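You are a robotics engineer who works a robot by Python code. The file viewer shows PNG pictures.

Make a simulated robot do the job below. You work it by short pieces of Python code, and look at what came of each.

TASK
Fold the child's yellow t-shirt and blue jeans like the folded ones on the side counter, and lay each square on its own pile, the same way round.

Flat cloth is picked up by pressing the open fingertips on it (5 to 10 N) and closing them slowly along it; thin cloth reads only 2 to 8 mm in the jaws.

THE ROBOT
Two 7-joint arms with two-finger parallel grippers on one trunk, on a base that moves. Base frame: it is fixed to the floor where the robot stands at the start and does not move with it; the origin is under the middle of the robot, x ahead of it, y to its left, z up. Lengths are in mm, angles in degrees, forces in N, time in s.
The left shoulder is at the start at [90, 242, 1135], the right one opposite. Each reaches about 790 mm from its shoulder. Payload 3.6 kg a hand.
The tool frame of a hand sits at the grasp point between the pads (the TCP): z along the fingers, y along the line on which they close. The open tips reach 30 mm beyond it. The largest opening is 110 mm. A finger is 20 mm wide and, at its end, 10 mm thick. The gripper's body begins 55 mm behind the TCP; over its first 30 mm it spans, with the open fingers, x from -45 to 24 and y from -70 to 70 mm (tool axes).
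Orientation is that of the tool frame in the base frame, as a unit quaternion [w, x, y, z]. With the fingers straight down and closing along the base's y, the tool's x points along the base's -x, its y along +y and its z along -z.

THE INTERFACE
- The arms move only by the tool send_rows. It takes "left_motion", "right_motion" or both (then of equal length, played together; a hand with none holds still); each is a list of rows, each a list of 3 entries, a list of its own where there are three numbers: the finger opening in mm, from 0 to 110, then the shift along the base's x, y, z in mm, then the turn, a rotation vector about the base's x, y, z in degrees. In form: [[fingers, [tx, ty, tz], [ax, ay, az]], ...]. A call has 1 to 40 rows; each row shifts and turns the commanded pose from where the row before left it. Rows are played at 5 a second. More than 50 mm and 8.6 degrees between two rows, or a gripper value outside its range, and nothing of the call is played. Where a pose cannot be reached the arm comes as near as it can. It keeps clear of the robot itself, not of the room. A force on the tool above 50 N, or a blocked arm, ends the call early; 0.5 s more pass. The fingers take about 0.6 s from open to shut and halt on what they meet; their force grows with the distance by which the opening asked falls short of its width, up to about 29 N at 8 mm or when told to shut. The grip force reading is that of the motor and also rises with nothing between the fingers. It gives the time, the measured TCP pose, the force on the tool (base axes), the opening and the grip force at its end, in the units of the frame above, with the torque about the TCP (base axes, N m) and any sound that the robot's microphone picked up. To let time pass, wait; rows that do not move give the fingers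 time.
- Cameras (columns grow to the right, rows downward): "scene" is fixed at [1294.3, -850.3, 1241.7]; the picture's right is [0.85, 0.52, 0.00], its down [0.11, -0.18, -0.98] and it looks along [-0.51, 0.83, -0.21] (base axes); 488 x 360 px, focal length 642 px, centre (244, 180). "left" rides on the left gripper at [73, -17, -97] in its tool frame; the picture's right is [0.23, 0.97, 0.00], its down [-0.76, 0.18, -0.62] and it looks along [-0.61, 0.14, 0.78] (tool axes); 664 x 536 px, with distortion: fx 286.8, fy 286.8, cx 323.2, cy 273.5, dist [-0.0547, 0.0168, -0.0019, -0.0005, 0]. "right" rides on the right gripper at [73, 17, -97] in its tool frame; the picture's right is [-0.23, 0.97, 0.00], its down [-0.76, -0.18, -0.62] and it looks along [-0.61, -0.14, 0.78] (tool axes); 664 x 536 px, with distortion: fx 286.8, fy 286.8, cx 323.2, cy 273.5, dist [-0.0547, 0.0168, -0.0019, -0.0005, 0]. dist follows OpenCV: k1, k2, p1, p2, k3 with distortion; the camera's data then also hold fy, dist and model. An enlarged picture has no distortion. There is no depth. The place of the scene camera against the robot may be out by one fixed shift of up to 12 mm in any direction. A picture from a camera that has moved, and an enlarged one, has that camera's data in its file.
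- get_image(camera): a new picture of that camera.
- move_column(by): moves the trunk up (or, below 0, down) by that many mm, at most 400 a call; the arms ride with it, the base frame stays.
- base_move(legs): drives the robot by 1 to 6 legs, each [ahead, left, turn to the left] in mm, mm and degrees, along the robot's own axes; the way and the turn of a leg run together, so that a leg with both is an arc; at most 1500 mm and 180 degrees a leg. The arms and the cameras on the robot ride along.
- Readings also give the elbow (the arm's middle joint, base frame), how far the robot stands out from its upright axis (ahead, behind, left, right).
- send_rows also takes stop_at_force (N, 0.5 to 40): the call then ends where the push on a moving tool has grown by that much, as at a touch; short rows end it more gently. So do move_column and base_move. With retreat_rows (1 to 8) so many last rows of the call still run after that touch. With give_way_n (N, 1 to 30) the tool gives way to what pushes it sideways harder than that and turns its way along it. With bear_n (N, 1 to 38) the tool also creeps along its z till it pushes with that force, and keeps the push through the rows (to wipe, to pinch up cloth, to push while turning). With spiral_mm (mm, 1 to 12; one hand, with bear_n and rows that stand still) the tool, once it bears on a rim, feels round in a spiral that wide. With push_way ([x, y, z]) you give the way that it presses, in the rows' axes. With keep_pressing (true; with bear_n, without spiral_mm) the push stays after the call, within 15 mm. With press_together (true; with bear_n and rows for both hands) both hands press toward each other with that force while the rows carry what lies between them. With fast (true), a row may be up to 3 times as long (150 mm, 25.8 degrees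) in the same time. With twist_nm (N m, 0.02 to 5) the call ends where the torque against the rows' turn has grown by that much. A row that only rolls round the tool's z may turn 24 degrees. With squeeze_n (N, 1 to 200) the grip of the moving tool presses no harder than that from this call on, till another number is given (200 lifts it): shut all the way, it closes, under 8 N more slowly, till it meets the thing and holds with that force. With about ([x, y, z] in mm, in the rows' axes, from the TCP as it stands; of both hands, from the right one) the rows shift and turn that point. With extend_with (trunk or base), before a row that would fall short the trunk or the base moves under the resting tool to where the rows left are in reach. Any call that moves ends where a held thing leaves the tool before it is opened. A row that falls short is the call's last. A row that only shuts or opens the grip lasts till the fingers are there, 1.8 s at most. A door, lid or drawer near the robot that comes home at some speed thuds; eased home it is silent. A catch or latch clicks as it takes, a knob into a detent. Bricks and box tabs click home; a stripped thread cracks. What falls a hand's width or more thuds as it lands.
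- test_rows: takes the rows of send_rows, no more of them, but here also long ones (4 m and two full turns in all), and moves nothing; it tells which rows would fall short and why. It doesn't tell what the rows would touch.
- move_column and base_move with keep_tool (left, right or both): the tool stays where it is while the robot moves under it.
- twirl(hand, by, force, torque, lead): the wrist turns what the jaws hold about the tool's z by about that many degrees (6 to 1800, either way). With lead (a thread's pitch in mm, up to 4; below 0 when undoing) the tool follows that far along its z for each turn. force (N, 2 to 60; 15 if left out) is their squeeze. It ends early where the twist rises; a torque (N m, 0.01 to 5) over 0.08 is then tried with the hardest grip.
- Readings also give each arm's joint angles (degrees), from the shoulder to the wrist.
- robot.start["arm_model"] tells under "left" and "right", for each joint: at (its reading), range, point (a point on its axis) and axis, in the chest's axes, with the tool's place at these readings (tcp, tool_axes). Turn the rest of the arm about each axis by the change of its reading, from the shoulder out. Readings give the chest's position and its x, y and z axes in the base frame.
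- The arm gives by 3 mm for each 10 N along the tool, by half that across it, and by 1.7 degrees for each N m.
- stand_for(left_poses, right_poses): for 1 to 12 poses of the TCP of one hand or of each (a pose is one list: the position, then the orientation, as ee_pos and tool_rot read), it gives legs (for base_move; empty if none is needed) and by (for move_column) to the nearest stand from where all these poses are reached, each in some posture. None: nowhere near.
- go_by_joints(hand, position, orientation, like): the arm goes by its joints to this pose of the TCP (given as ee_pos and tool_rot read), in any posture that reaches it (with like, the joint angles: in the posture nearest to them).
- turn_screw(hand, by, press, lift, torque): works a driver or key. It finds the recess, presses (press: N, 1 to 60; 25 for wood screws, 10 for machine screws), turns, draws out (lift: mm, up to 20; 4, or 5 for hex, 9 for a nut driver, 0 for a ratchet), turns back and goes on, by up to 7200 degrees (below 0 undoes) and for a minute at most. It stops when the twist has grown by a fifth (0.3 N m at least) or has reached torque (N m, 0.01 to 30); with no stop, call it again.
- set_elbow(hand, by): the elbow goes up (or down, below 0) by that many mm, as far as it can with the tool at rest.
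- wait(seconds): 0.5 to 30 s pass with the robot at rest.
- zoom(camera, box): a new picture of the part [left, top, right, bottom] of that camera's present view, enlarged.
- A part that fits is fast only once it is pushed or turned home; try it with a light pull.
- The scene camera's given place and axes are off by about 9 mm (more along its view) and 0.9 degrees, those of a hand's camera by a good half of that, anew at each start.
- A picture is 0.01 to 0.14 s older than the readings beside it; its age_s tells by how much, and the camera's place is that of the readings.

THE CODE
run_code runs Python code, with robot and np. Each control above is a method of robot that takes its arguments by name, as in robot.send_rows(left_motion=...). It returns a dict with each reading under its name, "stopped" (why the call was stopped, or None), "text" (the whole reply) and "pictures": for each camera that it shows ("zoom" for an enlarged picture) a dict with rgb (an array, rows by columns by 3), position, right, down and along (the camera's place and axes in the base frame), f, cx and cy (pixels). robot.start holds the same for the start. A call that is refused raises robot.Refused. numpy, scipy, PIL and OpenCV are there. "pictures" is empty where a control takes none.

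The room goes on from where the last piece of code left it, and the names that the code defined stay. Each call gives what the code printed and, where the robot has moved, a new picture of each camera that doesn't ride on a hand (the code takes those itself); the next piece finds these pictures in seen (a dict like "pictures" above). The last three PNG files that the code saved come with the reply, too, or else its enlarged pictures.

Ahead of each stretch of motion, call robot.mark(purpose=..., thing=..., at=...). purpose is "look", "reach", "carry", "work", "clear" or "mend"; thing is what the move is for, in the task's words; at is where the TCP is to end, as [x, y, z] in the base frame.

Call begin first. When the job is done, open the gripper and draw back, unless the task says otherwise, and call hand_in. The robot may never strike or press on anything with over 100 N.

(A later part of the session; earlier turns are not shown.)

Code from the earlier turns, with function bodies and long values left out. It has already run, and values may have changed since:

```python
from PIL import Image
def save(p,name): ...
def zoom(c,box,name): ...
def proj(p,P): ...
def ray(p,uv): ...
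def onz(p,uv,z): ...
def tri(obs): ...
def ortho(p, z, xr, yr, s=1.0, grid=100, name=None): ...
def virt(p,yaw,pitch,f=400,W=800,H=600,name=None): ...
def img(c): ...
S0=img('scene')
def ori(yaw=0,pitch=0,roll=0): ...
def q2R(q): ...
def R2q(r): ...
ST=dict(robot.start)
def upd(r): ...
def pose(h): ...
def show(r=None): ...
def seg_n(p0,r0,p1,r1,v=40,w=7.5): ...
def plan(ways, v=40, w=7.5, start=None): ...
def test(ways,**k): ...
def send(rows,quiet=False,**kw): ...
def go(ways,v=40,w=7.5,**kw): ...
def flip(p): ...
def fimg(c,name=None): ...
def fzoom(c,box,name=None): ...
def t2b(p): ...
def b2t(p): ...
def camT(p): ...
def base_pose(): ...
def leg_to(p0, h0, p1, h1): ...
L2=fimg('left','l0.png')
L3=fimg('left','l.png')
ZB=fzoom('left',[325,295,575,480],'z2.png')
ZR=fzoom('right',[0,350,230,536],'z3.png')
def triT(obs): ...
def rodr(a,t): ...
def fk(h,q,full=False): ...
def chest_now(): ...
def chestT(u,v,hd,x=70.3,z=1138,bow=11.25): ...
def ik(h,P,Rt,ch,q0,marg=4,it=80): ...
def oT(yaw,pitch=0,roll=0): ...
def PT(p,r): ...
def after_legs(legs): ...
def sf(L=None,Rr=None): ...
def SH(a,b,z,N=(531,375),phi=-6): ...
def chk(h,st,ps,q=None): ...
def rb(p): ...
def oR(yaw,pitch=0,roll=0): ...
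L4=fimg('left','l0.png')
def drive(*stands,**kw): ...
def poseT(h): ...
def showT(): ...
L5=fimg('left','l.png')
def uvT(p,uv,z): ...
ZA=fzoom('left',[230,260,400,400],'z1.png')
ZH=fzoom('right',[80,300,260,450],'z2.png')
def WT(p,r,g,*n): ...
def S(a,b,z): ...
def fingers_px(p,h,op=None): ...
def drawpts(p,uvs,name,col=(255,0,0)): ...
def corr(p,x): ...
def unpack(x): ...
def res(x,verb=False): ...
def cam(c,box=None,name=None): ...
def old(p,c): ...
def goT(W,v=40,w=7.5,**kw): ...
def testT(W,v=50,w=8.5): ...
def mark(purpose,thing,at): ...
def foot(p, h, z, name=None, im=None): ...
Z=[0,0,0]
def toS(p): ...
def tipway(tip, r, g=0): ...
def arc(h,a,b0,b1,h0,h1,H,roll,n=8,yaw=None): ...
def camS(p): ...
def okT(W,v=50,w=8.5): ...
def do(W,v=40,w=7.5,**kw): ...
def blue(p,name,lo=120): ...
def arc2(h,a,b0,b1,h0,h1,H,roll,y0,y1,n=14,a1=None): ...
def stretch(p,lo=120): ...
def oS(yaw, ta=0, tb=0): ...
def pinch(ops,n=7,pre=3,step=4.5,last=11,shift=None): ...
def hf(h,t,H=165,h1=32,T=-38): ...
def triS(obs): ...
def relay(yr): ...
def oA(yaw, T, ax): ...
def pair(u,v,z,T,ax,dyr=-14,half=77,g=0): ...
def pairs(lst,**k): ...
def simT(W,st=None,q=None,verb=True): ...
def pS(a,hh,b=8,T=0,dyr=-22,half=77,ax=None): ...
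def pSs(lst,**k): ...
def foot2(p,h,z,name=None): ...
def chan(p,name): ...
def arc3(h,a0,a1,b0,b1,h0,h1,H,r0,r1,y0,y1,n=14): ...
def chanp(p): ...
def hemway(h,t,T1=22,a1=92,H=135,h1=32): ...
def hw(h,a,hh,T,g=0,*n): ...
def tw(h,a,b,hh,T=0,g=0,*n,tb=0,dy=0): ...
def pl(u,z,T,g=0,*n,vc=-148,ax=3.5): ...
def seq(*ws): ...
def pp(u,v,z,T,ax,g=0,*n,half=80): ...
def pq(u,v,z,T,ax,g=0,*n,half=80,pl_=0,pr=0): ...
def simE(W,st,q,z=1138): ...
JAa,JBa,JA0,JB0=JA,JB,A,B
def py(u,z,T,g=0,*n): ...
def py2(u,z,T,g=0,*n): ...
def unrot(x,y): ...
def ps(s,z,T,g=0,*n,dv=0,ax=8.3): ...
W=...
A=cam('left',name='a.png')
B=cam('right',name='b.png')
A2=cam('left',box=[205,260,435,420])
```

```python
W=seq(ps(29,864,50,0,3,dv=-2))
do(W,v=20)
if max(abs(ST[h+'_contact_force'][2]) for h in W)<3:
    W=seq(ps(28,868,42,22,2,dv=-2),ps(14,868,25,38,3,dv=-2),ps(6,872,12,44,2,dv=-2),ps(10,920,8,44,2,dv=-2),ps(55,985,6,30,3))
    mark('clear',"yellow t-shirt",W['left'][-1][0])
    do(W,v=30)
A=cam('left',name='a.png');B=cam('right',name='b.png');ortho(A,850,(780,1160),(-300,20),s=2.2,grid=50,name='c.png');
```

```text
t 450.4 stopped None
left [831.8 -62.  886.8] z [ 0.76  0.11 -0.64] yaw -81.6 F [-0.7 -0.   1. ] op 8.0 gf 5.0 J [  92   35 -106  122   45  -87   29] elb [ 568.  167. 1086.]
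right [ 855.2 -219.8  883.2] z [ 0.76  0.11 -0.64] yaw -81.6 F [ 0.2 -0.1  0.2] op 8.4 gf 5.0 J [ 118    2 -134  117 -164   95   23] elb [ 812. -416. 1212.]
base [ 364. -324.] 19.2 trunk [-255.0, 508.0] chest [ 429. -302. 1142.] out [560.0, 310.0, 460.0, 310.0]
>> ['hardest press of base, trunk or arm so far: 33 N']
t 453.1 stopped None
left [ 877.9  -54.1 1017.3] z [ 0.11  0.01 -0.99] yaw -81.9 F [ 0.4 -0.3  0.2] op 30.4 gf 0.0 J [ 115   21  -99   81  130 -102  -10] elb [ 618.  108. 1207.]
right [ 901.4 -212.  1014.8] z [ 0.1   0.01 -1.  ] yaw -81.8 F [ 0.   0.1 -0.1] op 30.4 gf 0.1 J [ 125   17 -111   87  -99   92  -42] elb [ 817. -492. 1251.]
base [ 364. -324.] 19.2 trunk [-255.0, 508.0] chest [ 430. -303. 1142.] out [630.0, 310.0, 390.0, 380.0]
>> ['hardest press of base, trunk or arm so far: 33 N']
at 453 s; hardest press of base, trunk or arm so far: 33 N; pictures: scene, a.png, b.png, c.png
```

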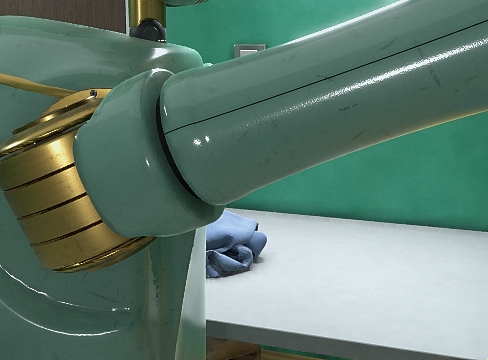

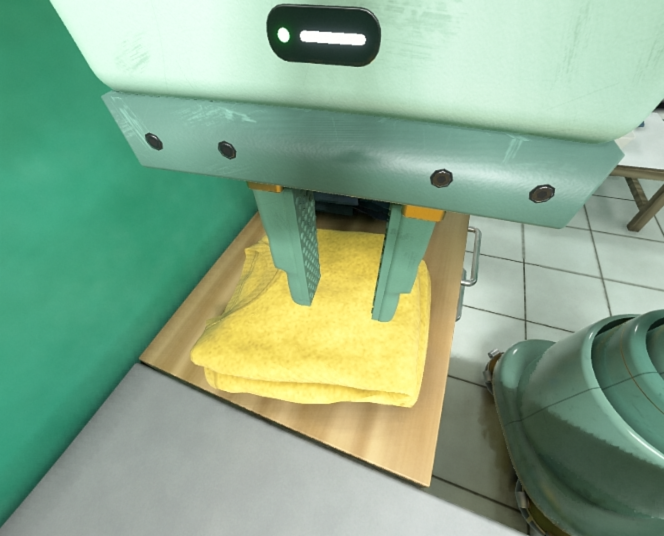

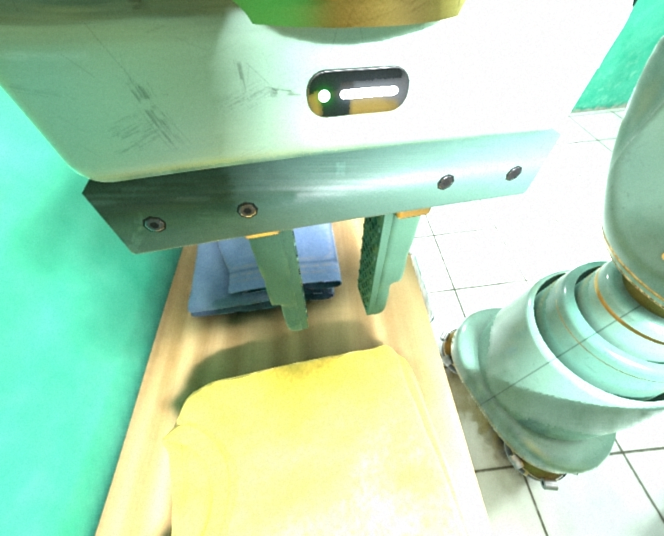

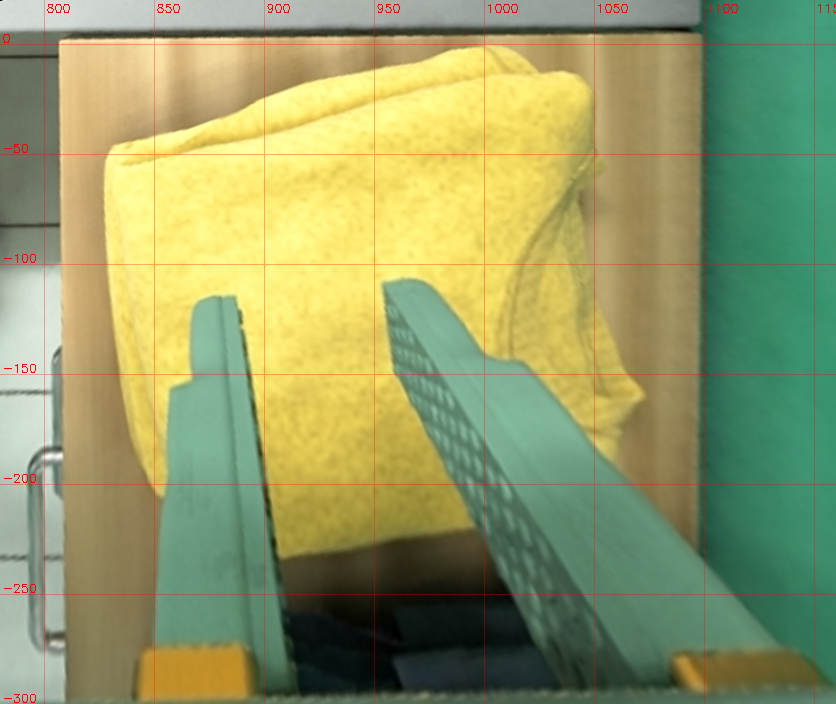

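```python
Ay,By=A,B
A2=cam('left',box=[175,215,445,425],name='a.png');B2=cam('right',box=[150,320,470,536]);chan(B2,'b.png');ortho(chanp(B),850,(780,1160),(-300,20),s=2.2,grid=50,name='c.png');
print('neck R',tri([(A,(244,250)),(B,(166,437))]))
```

```text
neck R (array([1099.3, -181.5,  813. ]), [4.0, 4.0])
at 453 s; hardest press of base, trunk or arm so far: 33 N; pictures: a.png, b.png, c.png
```

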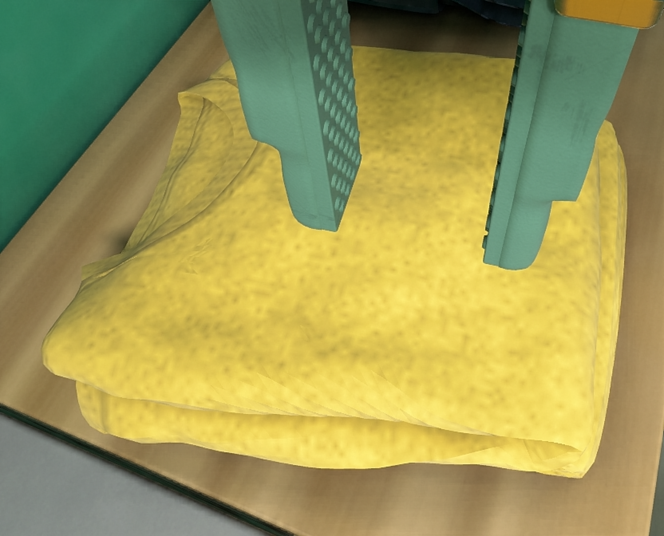

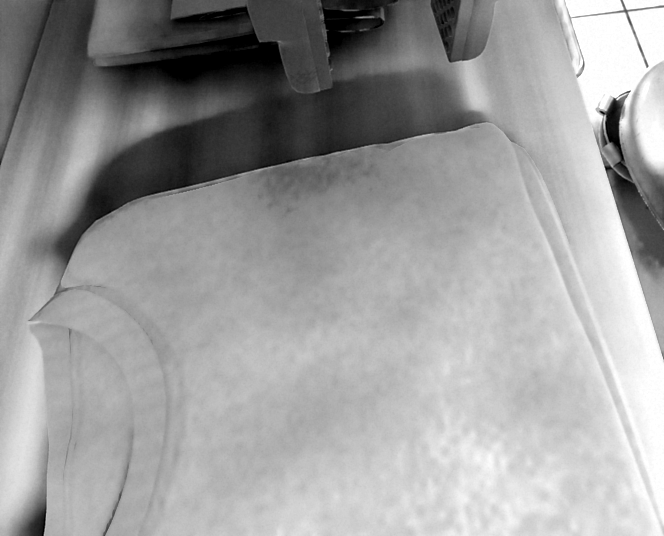

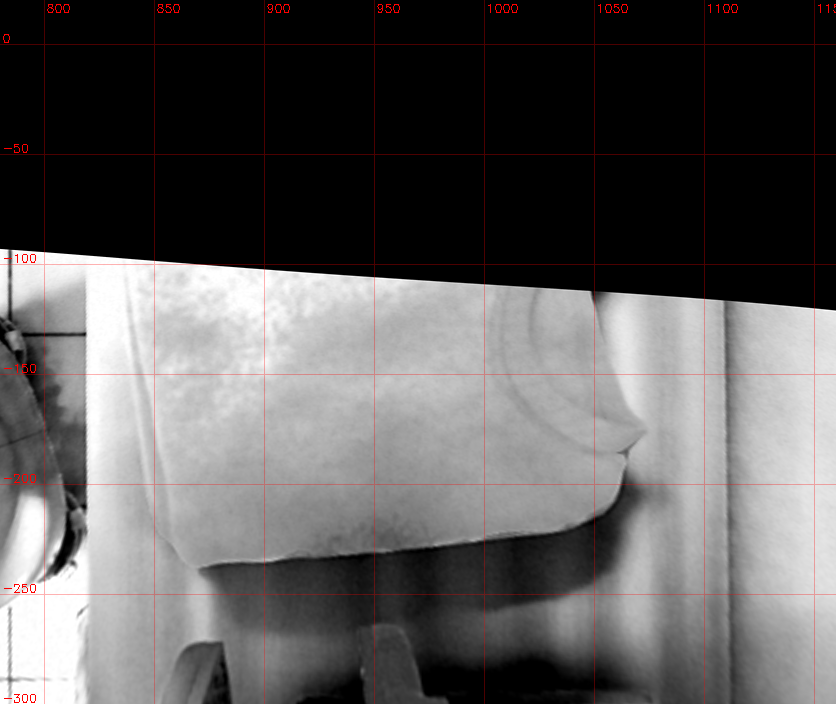

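```python
def pat(z,g,*n):
    return {'left':tipway(np.array([968,-44,z+3.]),oA(8.3-90,0,8.3),g)+n,'right':tipway(np.array([992,-200,z+0.]),oA(8.3-90,0,8.3),g)+n}
W=seq(pat(880,76))
simT(seq(pat(880,76),pat(840,76)))
mark('work',"yellow t-shirt",pat(842,76)['left'][0])
do(W)
r=send({h:[[76,[0,0,-9.],Z]]*5 for h in('left','right')},quiet=True,stop_at_force=4);showT()
A=cam('left',name='a.png')
```

```text
left [968. -44. 913.] err 0.3 [  99.   -7.  -96.   21.  127. -103.  -41.] elb [ 679.  -30. 1122.]
left [968. -44. 873.] err 1.3 [ 94. -11. -97.  11. 125. -99. -48.] elb [ 679.  -56. 1099.]
right [ 992. -200.  910.] err 0.1 [ 107.    6. -115.   50.  -95.   90.  -66.] elb [ 824. -428. 1161.]
right [ 992. -200.  870.] err 0.1 [ 103.    5. -116.   48.  -96.   87.  -65.] elb [ 823. -423. 1136.]
t 455.0 stopped None
left [968.  -43.5 913.1] z [ 0. -0. -1.] yaw -81.7 F [-0.1  0.1  0.2] op 76.6 gf 0.0 J [  99   -6  -95   22  126 -104  -40] elb [ 678.  -26. 1122.]
right [ 990.6 -199.9  909.5] z [ 0.01  0.   -1.  ] yaw -81.7 F [-0.1 -0.1  0.2] op 76.3 gf 0.0 J [ 108    6 -115   52  -96   90  -64] elb [ 825. -431. 1162.]
base [ 364. -324.] 19.2 trunk [-255.0, 508.0] chest [ 430. -303. 1142.] out [720.0, 310.0, 300.0, 330.0]
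>> ['hardest press of base, trunk or arm so far: 33 N']
t 457.1 stopped stopped in row 5 (left hand): the force on the tool changed by as much as was asked; the commanded pose now lies on the row's line, as far along as the tool got
left [967.6 -44.2 883.3] z [ 0. -0. -1.] yaw -81.6 F [ 0.4 -0.9  3.6] op 76.3 gf 0.0 J [  96  -10  -98   13  127 -100  -46] elb [ 679.  -50. 1106.]
right [ 991.3 -200.   879.2] z [ 0.01  0.   -1.  ] yaw -81.7 F [-0.2 -0.1  1.7] op 76.3 gf 0.1 J [ 104    6 -115   49  -97   87  -64] elb [ 824. -426. 1143.]
base [ 364. -324.] 19.2 trunk [-255.0, 508.0] chest [ 429. -303. 1142.] out [720.0, 310.0, 300.0, 320.0]
>> ['left hand out of reach, approached as far as the arm can: row 5 (row 5: the arm is stretched; short by 9.0 mm and 0.0 degrees)', 'hardest press of base, trunk or arm so far: 33 N', "stopped in row 5 (left hand): the force on the tool changed by as much as was asked; the commanded pose now lies on the row's line, as far along as the tool got"]
at 457 s; hardest press of base, trunk or arm so far: 33 N; pictures: scene, a.png
```

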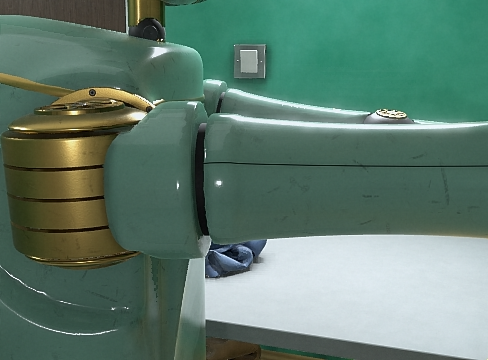

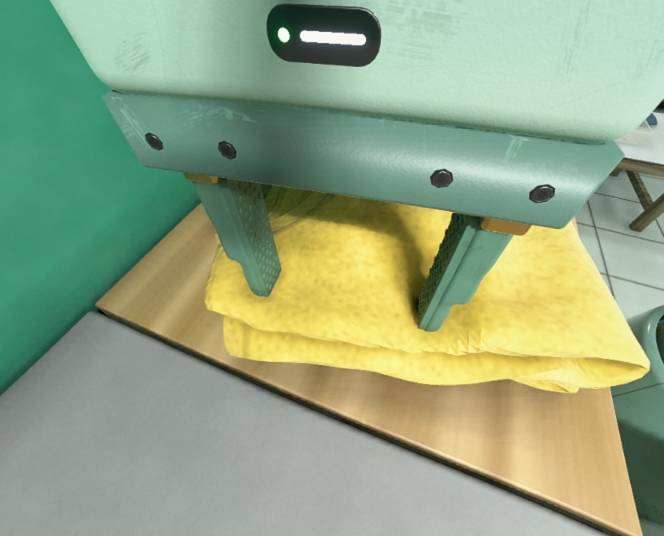

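```python
W=seq(pat(890,76,2),{'left':tipway(np.array([915,-50,1000.]),oA(-82,4,8.3),50),'right':tipway(np.array([935,-215,1000.]),oA(-82,4,8.3),50)})
mark('clear',"yellow t-shirt",W['left'][-1][0])
do(W)
A=cam('left',name='a.png');B=cam('right');B2=cam('right',box=[150,200,380,350],name='b.png');Image.fromarray(ZB['rgb']).save('c.png')
```

```text
t 458.8 stopped None
left [ 912.7  -51.1 1028.8] z [ 0.07  0.01 -1.  ] yaw -81.9 F [ 0.2 -0.   0.3] op 50.4 gf 0.0 J [ 113   14  -95   66  134 -109  -15] elb [ 640.   76. 1200.]
right [ 932.7 -215.1 1029. ] z [ 0.07  0.01 -1.  ] yaw -81.8 F [-0.3  0.2 -0.2] op 49.7 gf 0.0 J [ 124   16 -112   78  -97   95  -52] elb [ 817. -487. 1250.]
base [ 364. -324.] 19.2 trunk [-255.0, 508.0] chest [ 430. -302. 1141.] out [660.0, 310.0, 360.0, 380.0]
>> ['hardest press of base, trunk or arm so far: 33 N']
at 459 s; hardest press of base, trunk or arm so far: 33 N; pictures: scene, a.png, b.png, c.png
```

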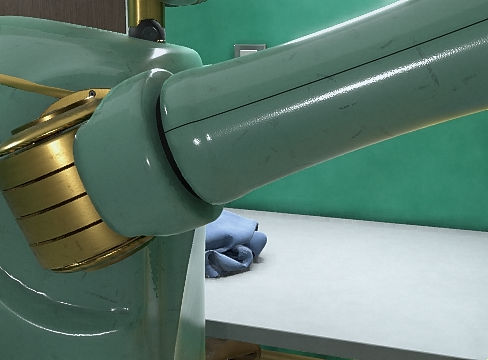

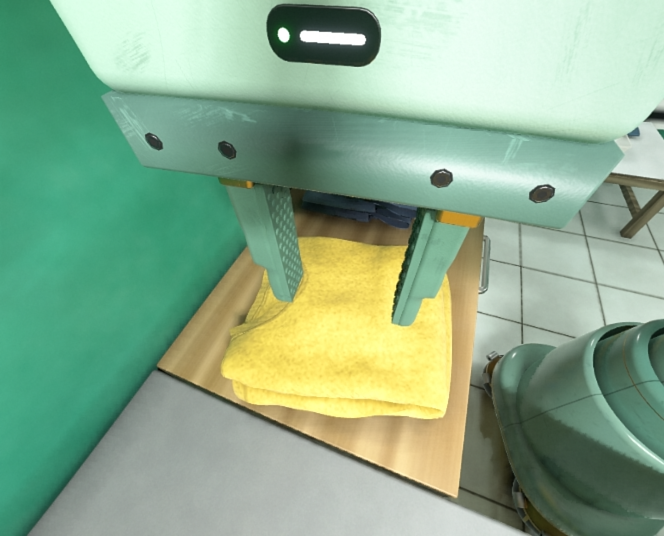

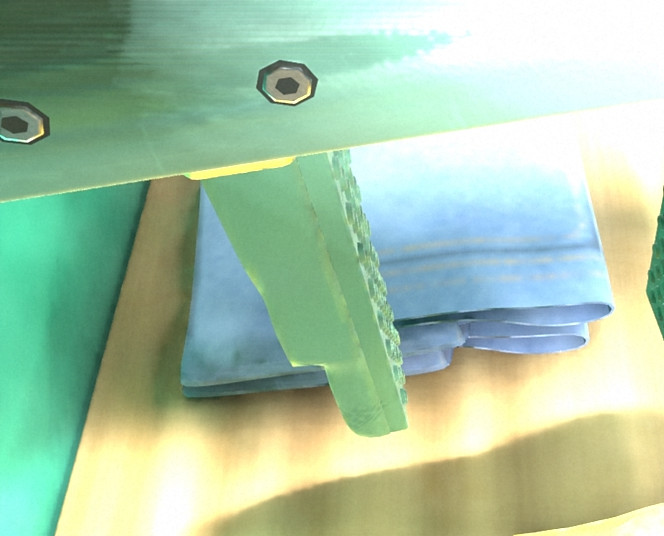

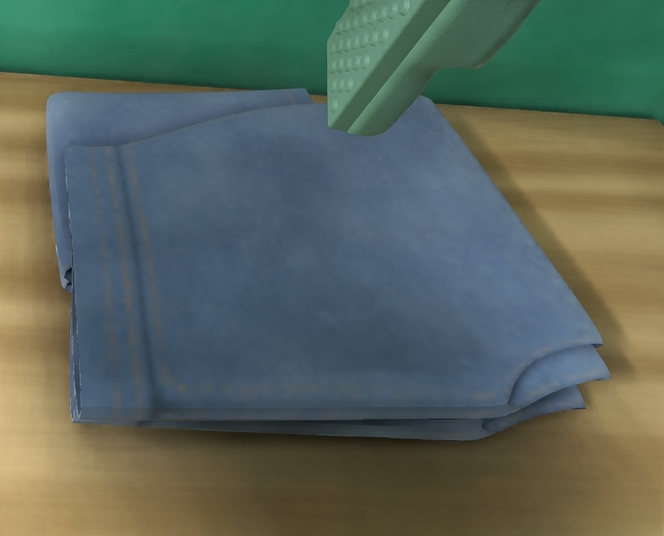

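```python
Image.fromarray(ZR['rgb']).save('a.png');Image.fromarray(L3['rgb']).save('b.png');Image.fromarray(L4['rgb']).save('c.png')
```

```text
at 459 s; hardest press of base, trunk or arm so far: 33 N; pictures: a.png, b.png, c.png
```

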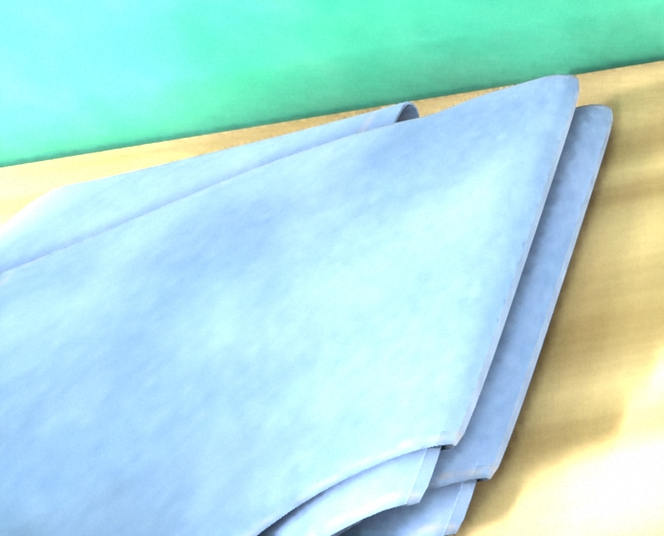

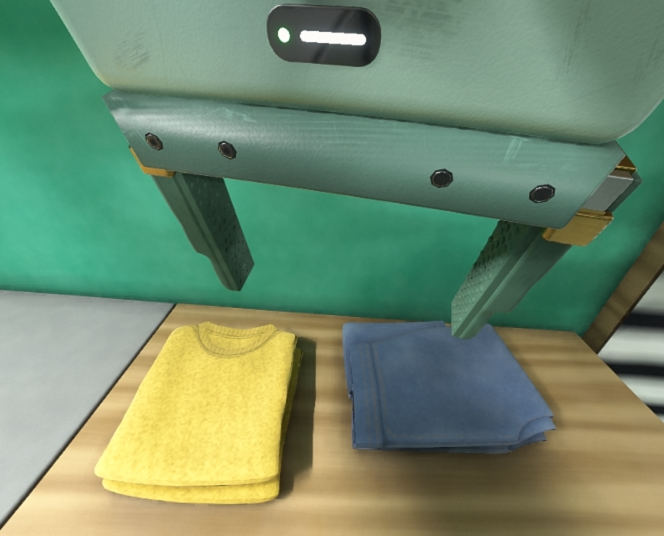

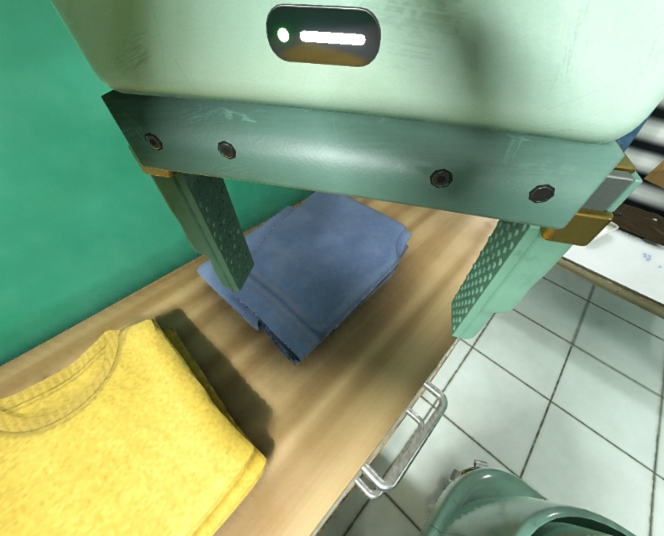

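```python
JS=cam('scene',box=[190,195,290,290],name='a.png')
Image.fromarray(L2['rgb']).save('b.png');Image.fromarray(S0['rgb']).save('c.png')
print(L2['position'],S0['position'],JAa['position'],JBa['position'])
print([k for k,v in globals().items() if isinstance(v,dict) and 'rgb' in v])
```

```text
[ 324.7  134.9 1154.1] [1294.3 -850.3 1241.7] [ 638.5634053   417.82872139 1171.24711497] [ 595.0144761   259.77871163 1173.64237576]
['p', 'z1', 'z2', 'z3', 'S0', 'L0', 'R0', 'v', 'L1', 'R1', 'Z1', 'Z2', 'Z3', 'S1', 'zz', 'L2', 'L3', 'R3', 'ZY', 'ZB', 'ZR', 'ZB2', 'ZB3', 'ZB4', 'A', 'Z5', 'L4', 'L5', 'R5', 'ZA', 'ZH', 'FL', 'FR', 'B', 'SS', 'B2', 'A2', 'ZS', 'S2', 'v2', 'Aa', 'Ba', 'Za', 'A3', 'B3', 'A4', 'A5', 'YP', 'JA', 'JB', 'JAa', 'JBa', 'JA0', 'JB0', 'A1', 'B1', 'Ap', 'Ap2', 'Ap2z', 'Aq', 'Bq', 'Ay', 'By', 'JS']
at 459 s; hardest press of base, trunk or arm so far: 33 N; pictures: a.png, b.png, c.png
```

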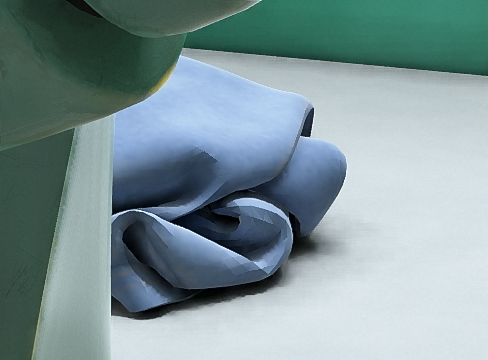

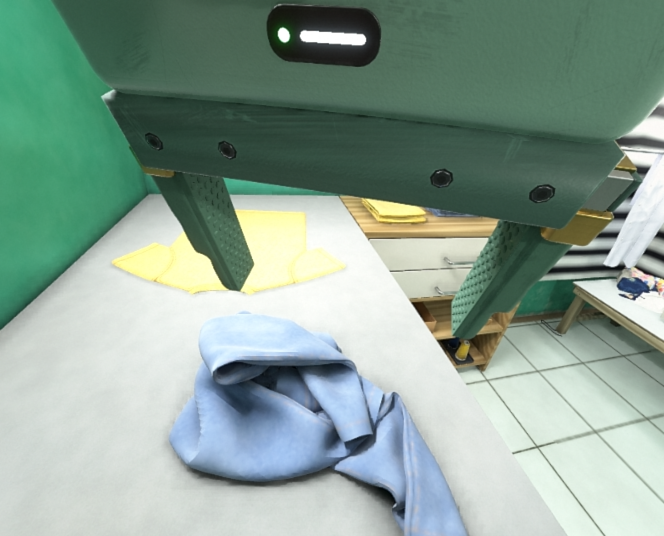

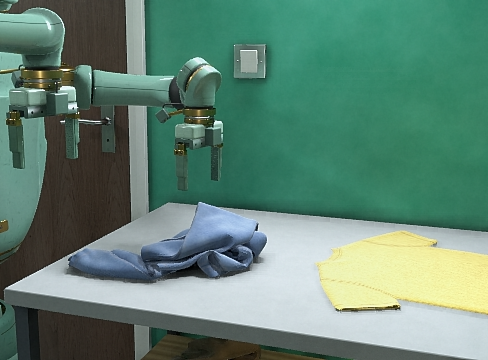

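```python
S0T=cam('scene');d=ray(S0T,np.array([250.,60]));print('switch',S0T['position']+d*(700-S0T['position'][1])/d[1])
mark('reach',"blue jeans",[230,300,1000])
drive((250,-200,90))
A=cam('left',name='a.png');B=cam('right',name='b.png')
```

```text
switch [ 249.91761623  700.         1196.95380905]
t 462.3 stopped None
left [ 180.1  408.9 1029. ] z [ 0.01  0.07 -1.  ] yaw -11.8 F [ 0.2 -0.5  0. ] op 50.4 gf 0.1 J [ 113   14  -96   65  134 -109  -15] elb [ -31.  195. 1200.]
right [ 341.5  371.8 1029. ] z [ 0.01  0.07 -1.  ] yaw -11.7 F [-0.1  0.   0.2] op 49.7 gf 0.1 J [ 124   16 -112   77  -97   95  -52] elb [ 557.  171. 1250.]
base [ 254. -207.] 89.2 trunk [-255.0, 509.0] chest [ 253. -131. 1141.] out [660.0, 310.0, 360.0, 380.0]
>> ['hardest press of base, trunk or arm so far: 33 N']
at 462 s; hardest press of base, trunk or arm so far: 33 N; pictures: scene, a.png, b.png
```

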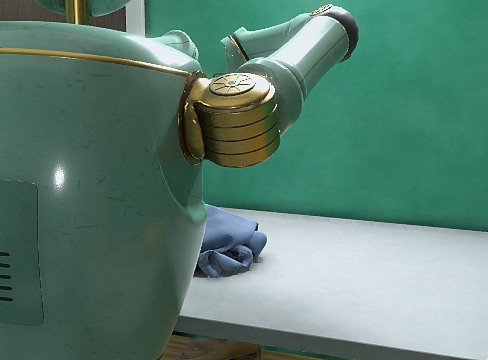

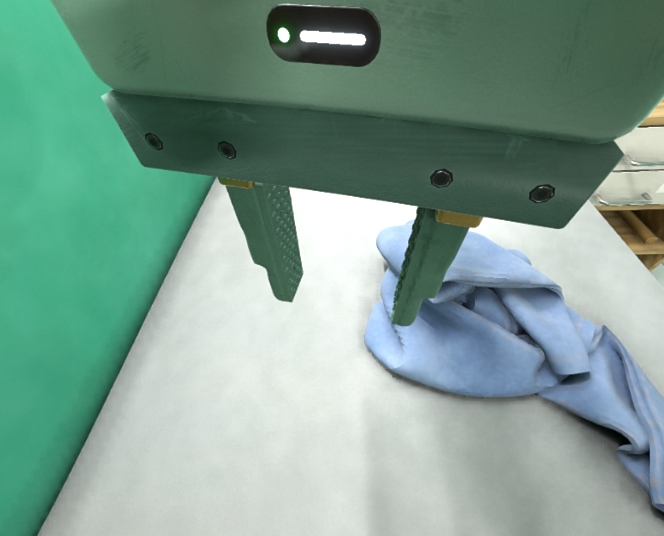

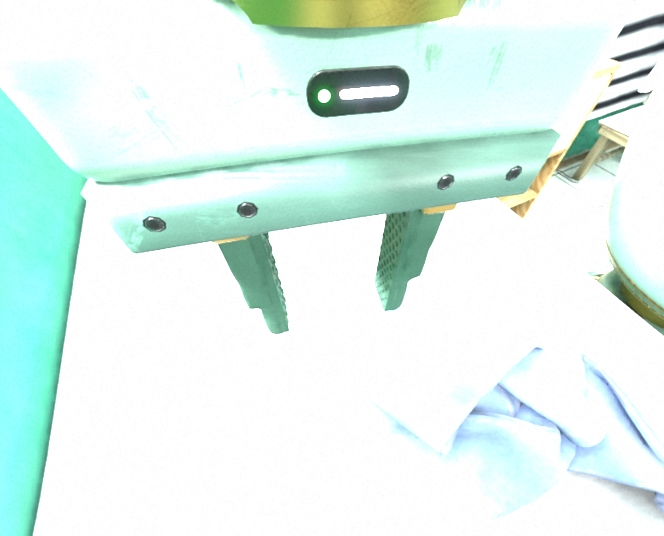

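```python
J1=A;J1R=B
Ja=cam('left',box=[420,230,640,420],name='a.png');Jb=cam('left',box=[520,300,664,536],name='b.png');Jc=cam('right',box=[380,300,664,536]);chan(Jc,'c.png')
```

```text
at 462 s; hardest press of base, trunk or arm so far: 33 N; pictures: a.png, b.png, c.png
```

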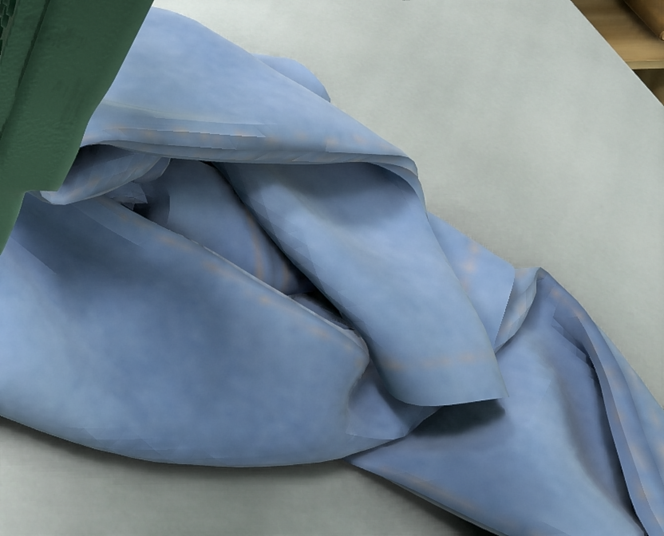

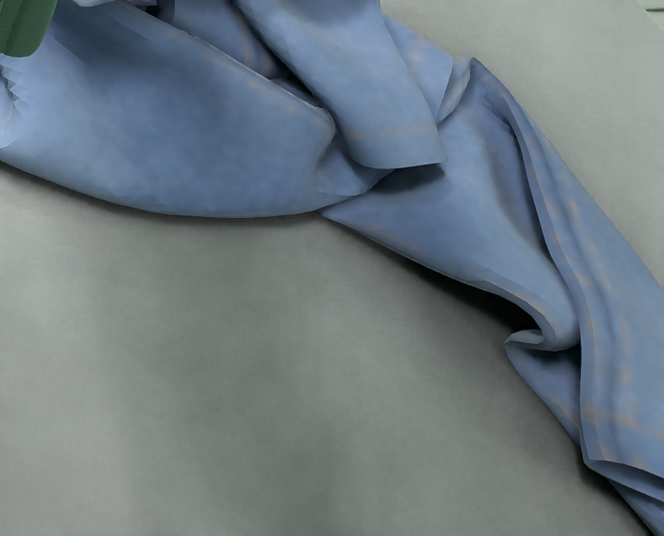

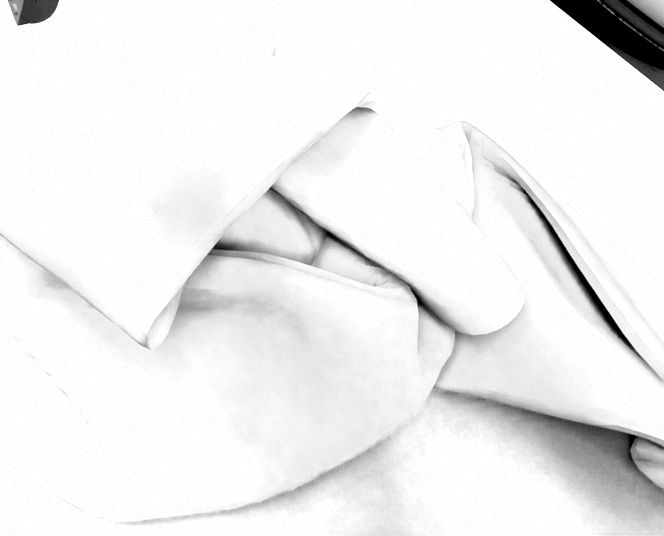

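```python
W={'left':[(np.array([110,190,1030.]),oT(20,0),60)],'right':[(np.array([400,250,1050.]),oT(80,0),60)]}
simT(W)
mark('reach',"blue jeans",W['left'][0][0])
do(W)
A=cam('left',name='a.png');B=cam('right',name='b.png');ortho(A,830,(-30,450),(50,480),s=1.8,grid=50,name='c.png');
```

```text
left [ 110.  190. 1030.] err 0.1 [ 131.   41. -106.  126.  140.  -97.   40.] elb [-168.  119. 1257.]
right [ 400.  250. 1050.] err 0.1 [ 135.   35. -112.  110.  -94.   95. -132.] elb [ 653.  115. 1279.]
t 465.4 stopped None
left [ 109.6  189.1 1030.5] z [-0. -0. -1.] yaw 20.0 F [-0.   0.3 -0.2] op 59.5 gf 0.0 J [ 131   41 -106  126  140  -97   41] elb [-168.  118. 1257.]
right [ 399.9  250.  1049.4] z [-0.  0. -1.] yaw 80.0 F [-0.   0.3  0.2] op 58.8 gf 0.1 J [ 134   35 -112  111  -94   96 -132] elb [ 655.  116. 1277.]
base [ 254. -207.] 89.2 trunk [-255.0, 509.0] chest [ 252. -131. 1141.] out [510.0, 310.0, 490.0, 470.0]
>> ['hardest press of base, trunk or arm so far: 33 N']
at 465 s; hardest press of base, trunk or arm so far: 33 N; pictures: scene, a.png, b.png, c.png
```

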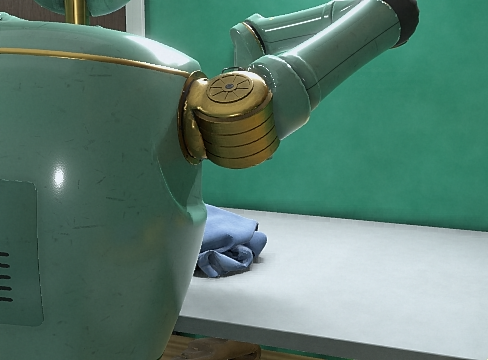

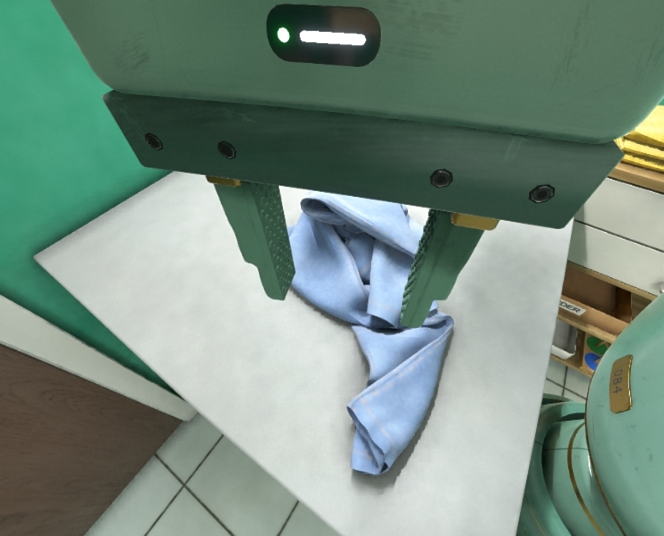

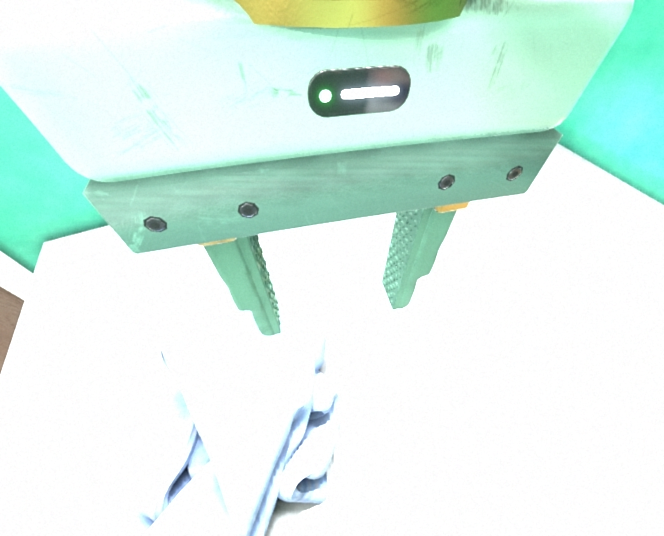

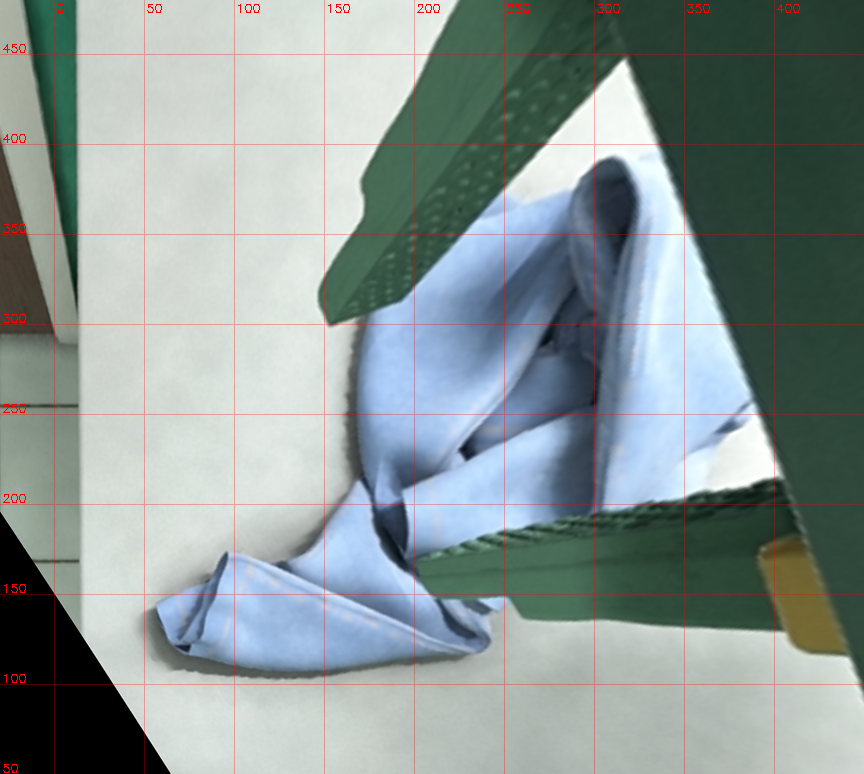

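```python
J2=A;J2R=B
Jd=cam('left',box=[320,370,440,490],name='a.png');Je=cam('left',box=[330,240,470,360],name='b.png');Jf=cam('right',box=[120,380,360,536]);chan(Jf,'c.png')
```

```text
at 465 s; hardest press of base, trunk or arm so far: 33 N; pictures: a.png, b.png, c.png
```

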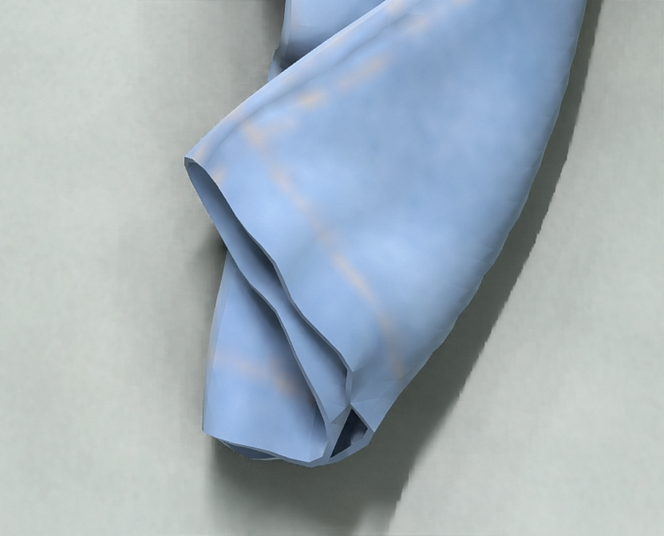

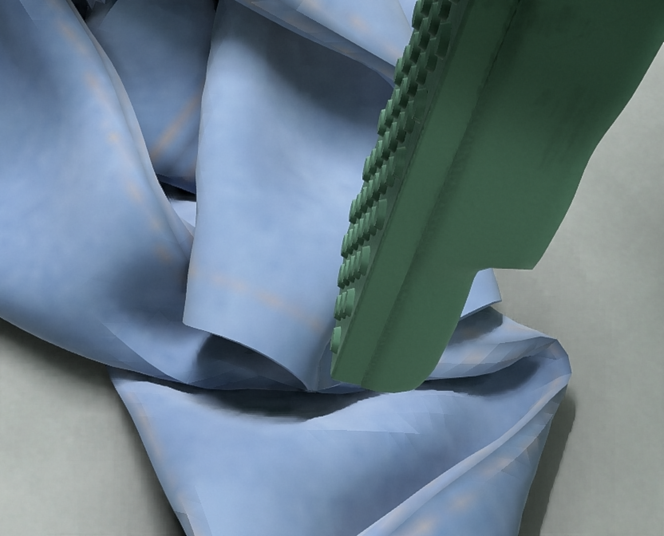

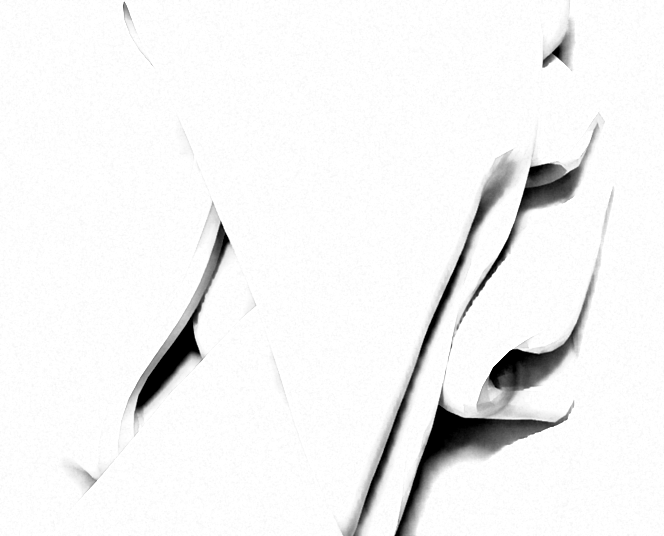

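```python
print('hemB top corner',tri([(Jb,(584,461)),(Jd,(186,160))]))
print('hemB stitch',tri([(Jb,(592,412)),(Jd,(250,131))]))
print('hemT far side',tri([(Ja,(398,400)),(Je,(184,323))]),tri([(Ja,(420,406)),(Je,(184,323))]))
print('hemT near',tri([(Ja,(503,398)),(Je,(312,391))]))
print('other',tri([(Ja,(515,265)),(Je,(493,270))]))
print('legB fold',tri([(Ja,(541,268)),(Je,(565,345))]))
print('legB edge',tri([(Ja,(351,461)),(Je,(110,372))]))
for z in (805,820): print(z,'hemB low corner',onz(Jd,np.array([204.,431]),z).round(),'fold',onz(Jd,np.array([360.,445]),z).round())
Image.fromarray(ZA['rgb']).save('a.png');Image.fromarray(L5['rgb']).save('b.png');Image.fromarray(ZH['rgb']).save('c.png')
```

```text
hemB top corner (array([ 96. , 174.9, 822. ]), [1.1, 1.1])
hemB stitch (array([109.2, 165.5, 824.4]), [0.6, 0.6])
hemT far side (array([195.1, 208.7, 825.6]), [0.4, 0.4]) (array([190.9, 207.3, 833.5]), [0.7, 0.7])
hemT near (array([196.5, 171.6, 824.7]), [0.7, 0.7])
other (array([246.8, 146.5, 833.7]), [3.4, 3.4])
legB fold (array([253.1, 120.1, 812.3]), [1.0, 1.0])
legB edge (array([179.7, 222.1, 806.4]), [1.1, 1.1])
805 hemB low corner [ 58. 145. 805.] fold [ 74. 115. 805.]
820 hemB low corner [ 57. 145. 820.] fold [ 72. 117. 820.]
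at 465 s; hardest press of base, trunk or arm so far: 33 N; pictures: a.png, b.png, c.png
```

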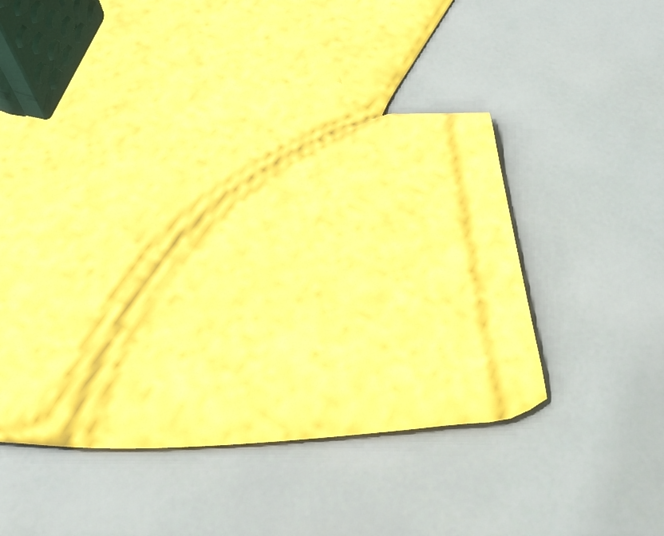

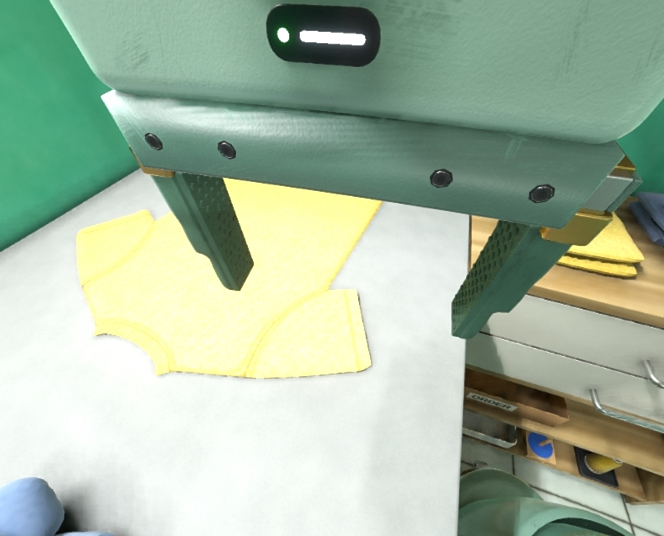

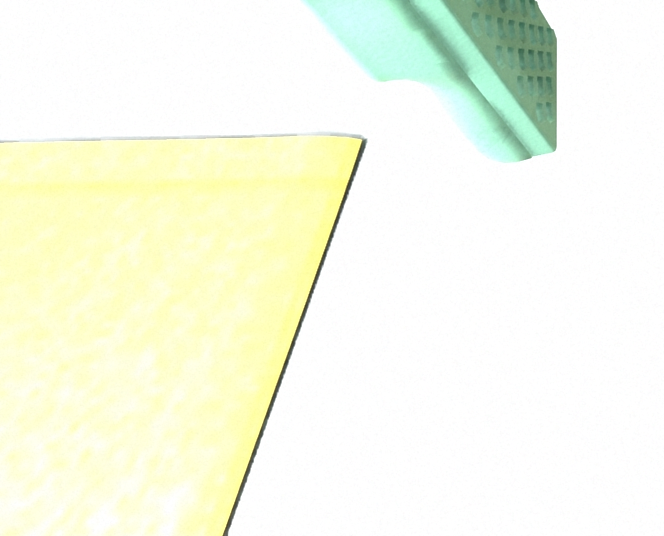

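```python
def tp(u,v,z,yaw,T=0,ax=0,g=0,*n): return tipway(np.array([u,v,z],float),oA(yaw,T,ax),g)+n
W={'left':[tp(80,165,880,-20,30,-20,50)],'right':[tp(212,192,885,10,0,0,54)]}
simT(W)
mark('reach',"blue jeans",tp(105,159,813,-20,30,-20)[0])
do(W)
A=cam('left');foot(A,'left',822,'a.png');B=cam('right',name='b.png');B2=cam('right',box=[240,260,440,420],name='c.png')
```

```text
left [ 66. 170. 906.] err 0.1 [ 94.  66. -96. 127. 126. -74. -35.] elb [-262.   44. 1116.]
right [212. 192. 915.] err 0.0 [ 113.    3. -107.  103. -106.   85.  -28.] elb [ 488.  193. 1194.]
t 468.1 stopped None
left [ 66.1 171.4 905.3] z [ 0.47 -0.17 -0.86] yaw -19.9 F [-0.5  0.3  0.3] op 50.4 gf 0.0 J [ 93  66 -95 127 125 -74 -35] elb [-262.   44. 1114.]
right [212.1 192.  915.5] z [-0. -0. -1.] yaw 10.2 F [ 0.1 -0.   0. ] op 52.8 gf 0.0 J [ 113    3 -108  103 -106   84  -28] elb [ 488.  193. 1196.]
base [ 254. -207.] 89.2 trunk [-255.0, 509.0] chest [ 252. -131. 1142.] out [470.0, 310.0, 580.0, 300.0]
>> ['hardest press of base, trunk or arm so far: 33 N']
at 468 s; hardest press of base, trunk or arm so far: 33 N; pictures: scene, a.png, b.png, c.png
```

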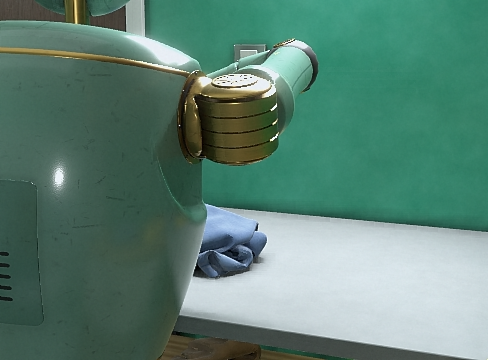

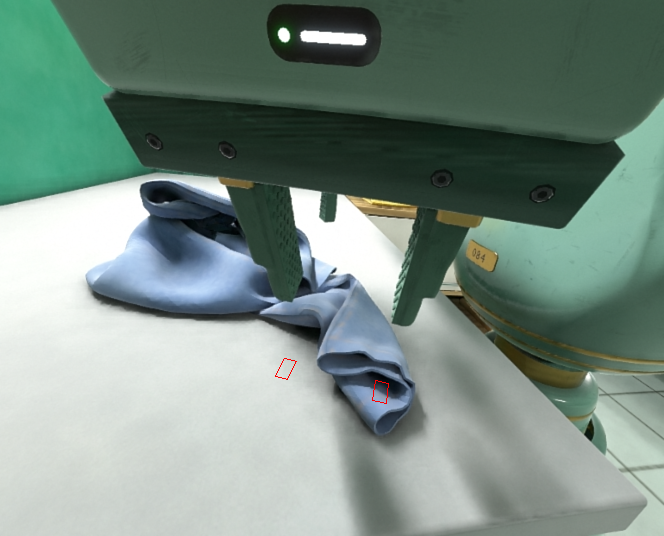

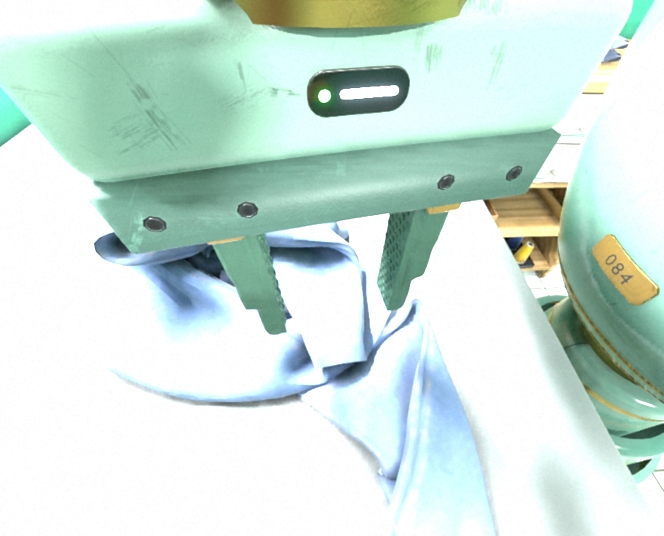

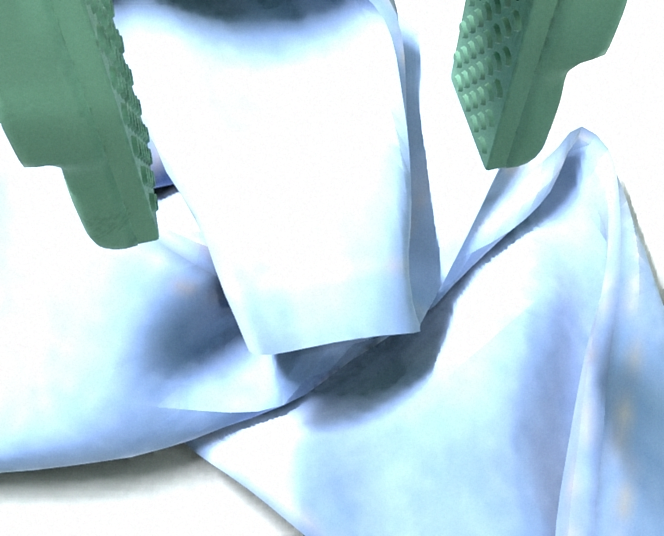

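```python
J3=A;J3R=B
Jg=cam('left',box=[190,200,370,340],name='a.png');Jh=cam('left',box=[295,325,435,445],name='b.png')
print('T',[onz(B2,np.array(uv,float),828).round() for uv in[(258,353),(420,331)]])
print('B corner',tri([(J3,(319,361)),(Jd,(186,160))]),'B fold',tri([(J3,(413,385)),(Jd,(365,430))]),'B low',tri([(J3,(378,434)),(Jd,(204,431))]))
ortho(B,828,(100,330),(90,300),s=3,grid=25,name='c.png');
```

```text
T [array([200., 205., 828.]), array([203., 171., 828.])]
B corner (array([ 96.8, 173.7, 821.9]), [1.0, 1.0]) B fold (array([ 74.7, 117. , 821.6]), [0.6, 0.6]) B low (array([ 56.7, 142.9, 804.9]), [1.9, 1.9])
at 468 s; hardest press of base, trunk or arm so far: 33 N; pictures: a.png, b.png, c.png
```

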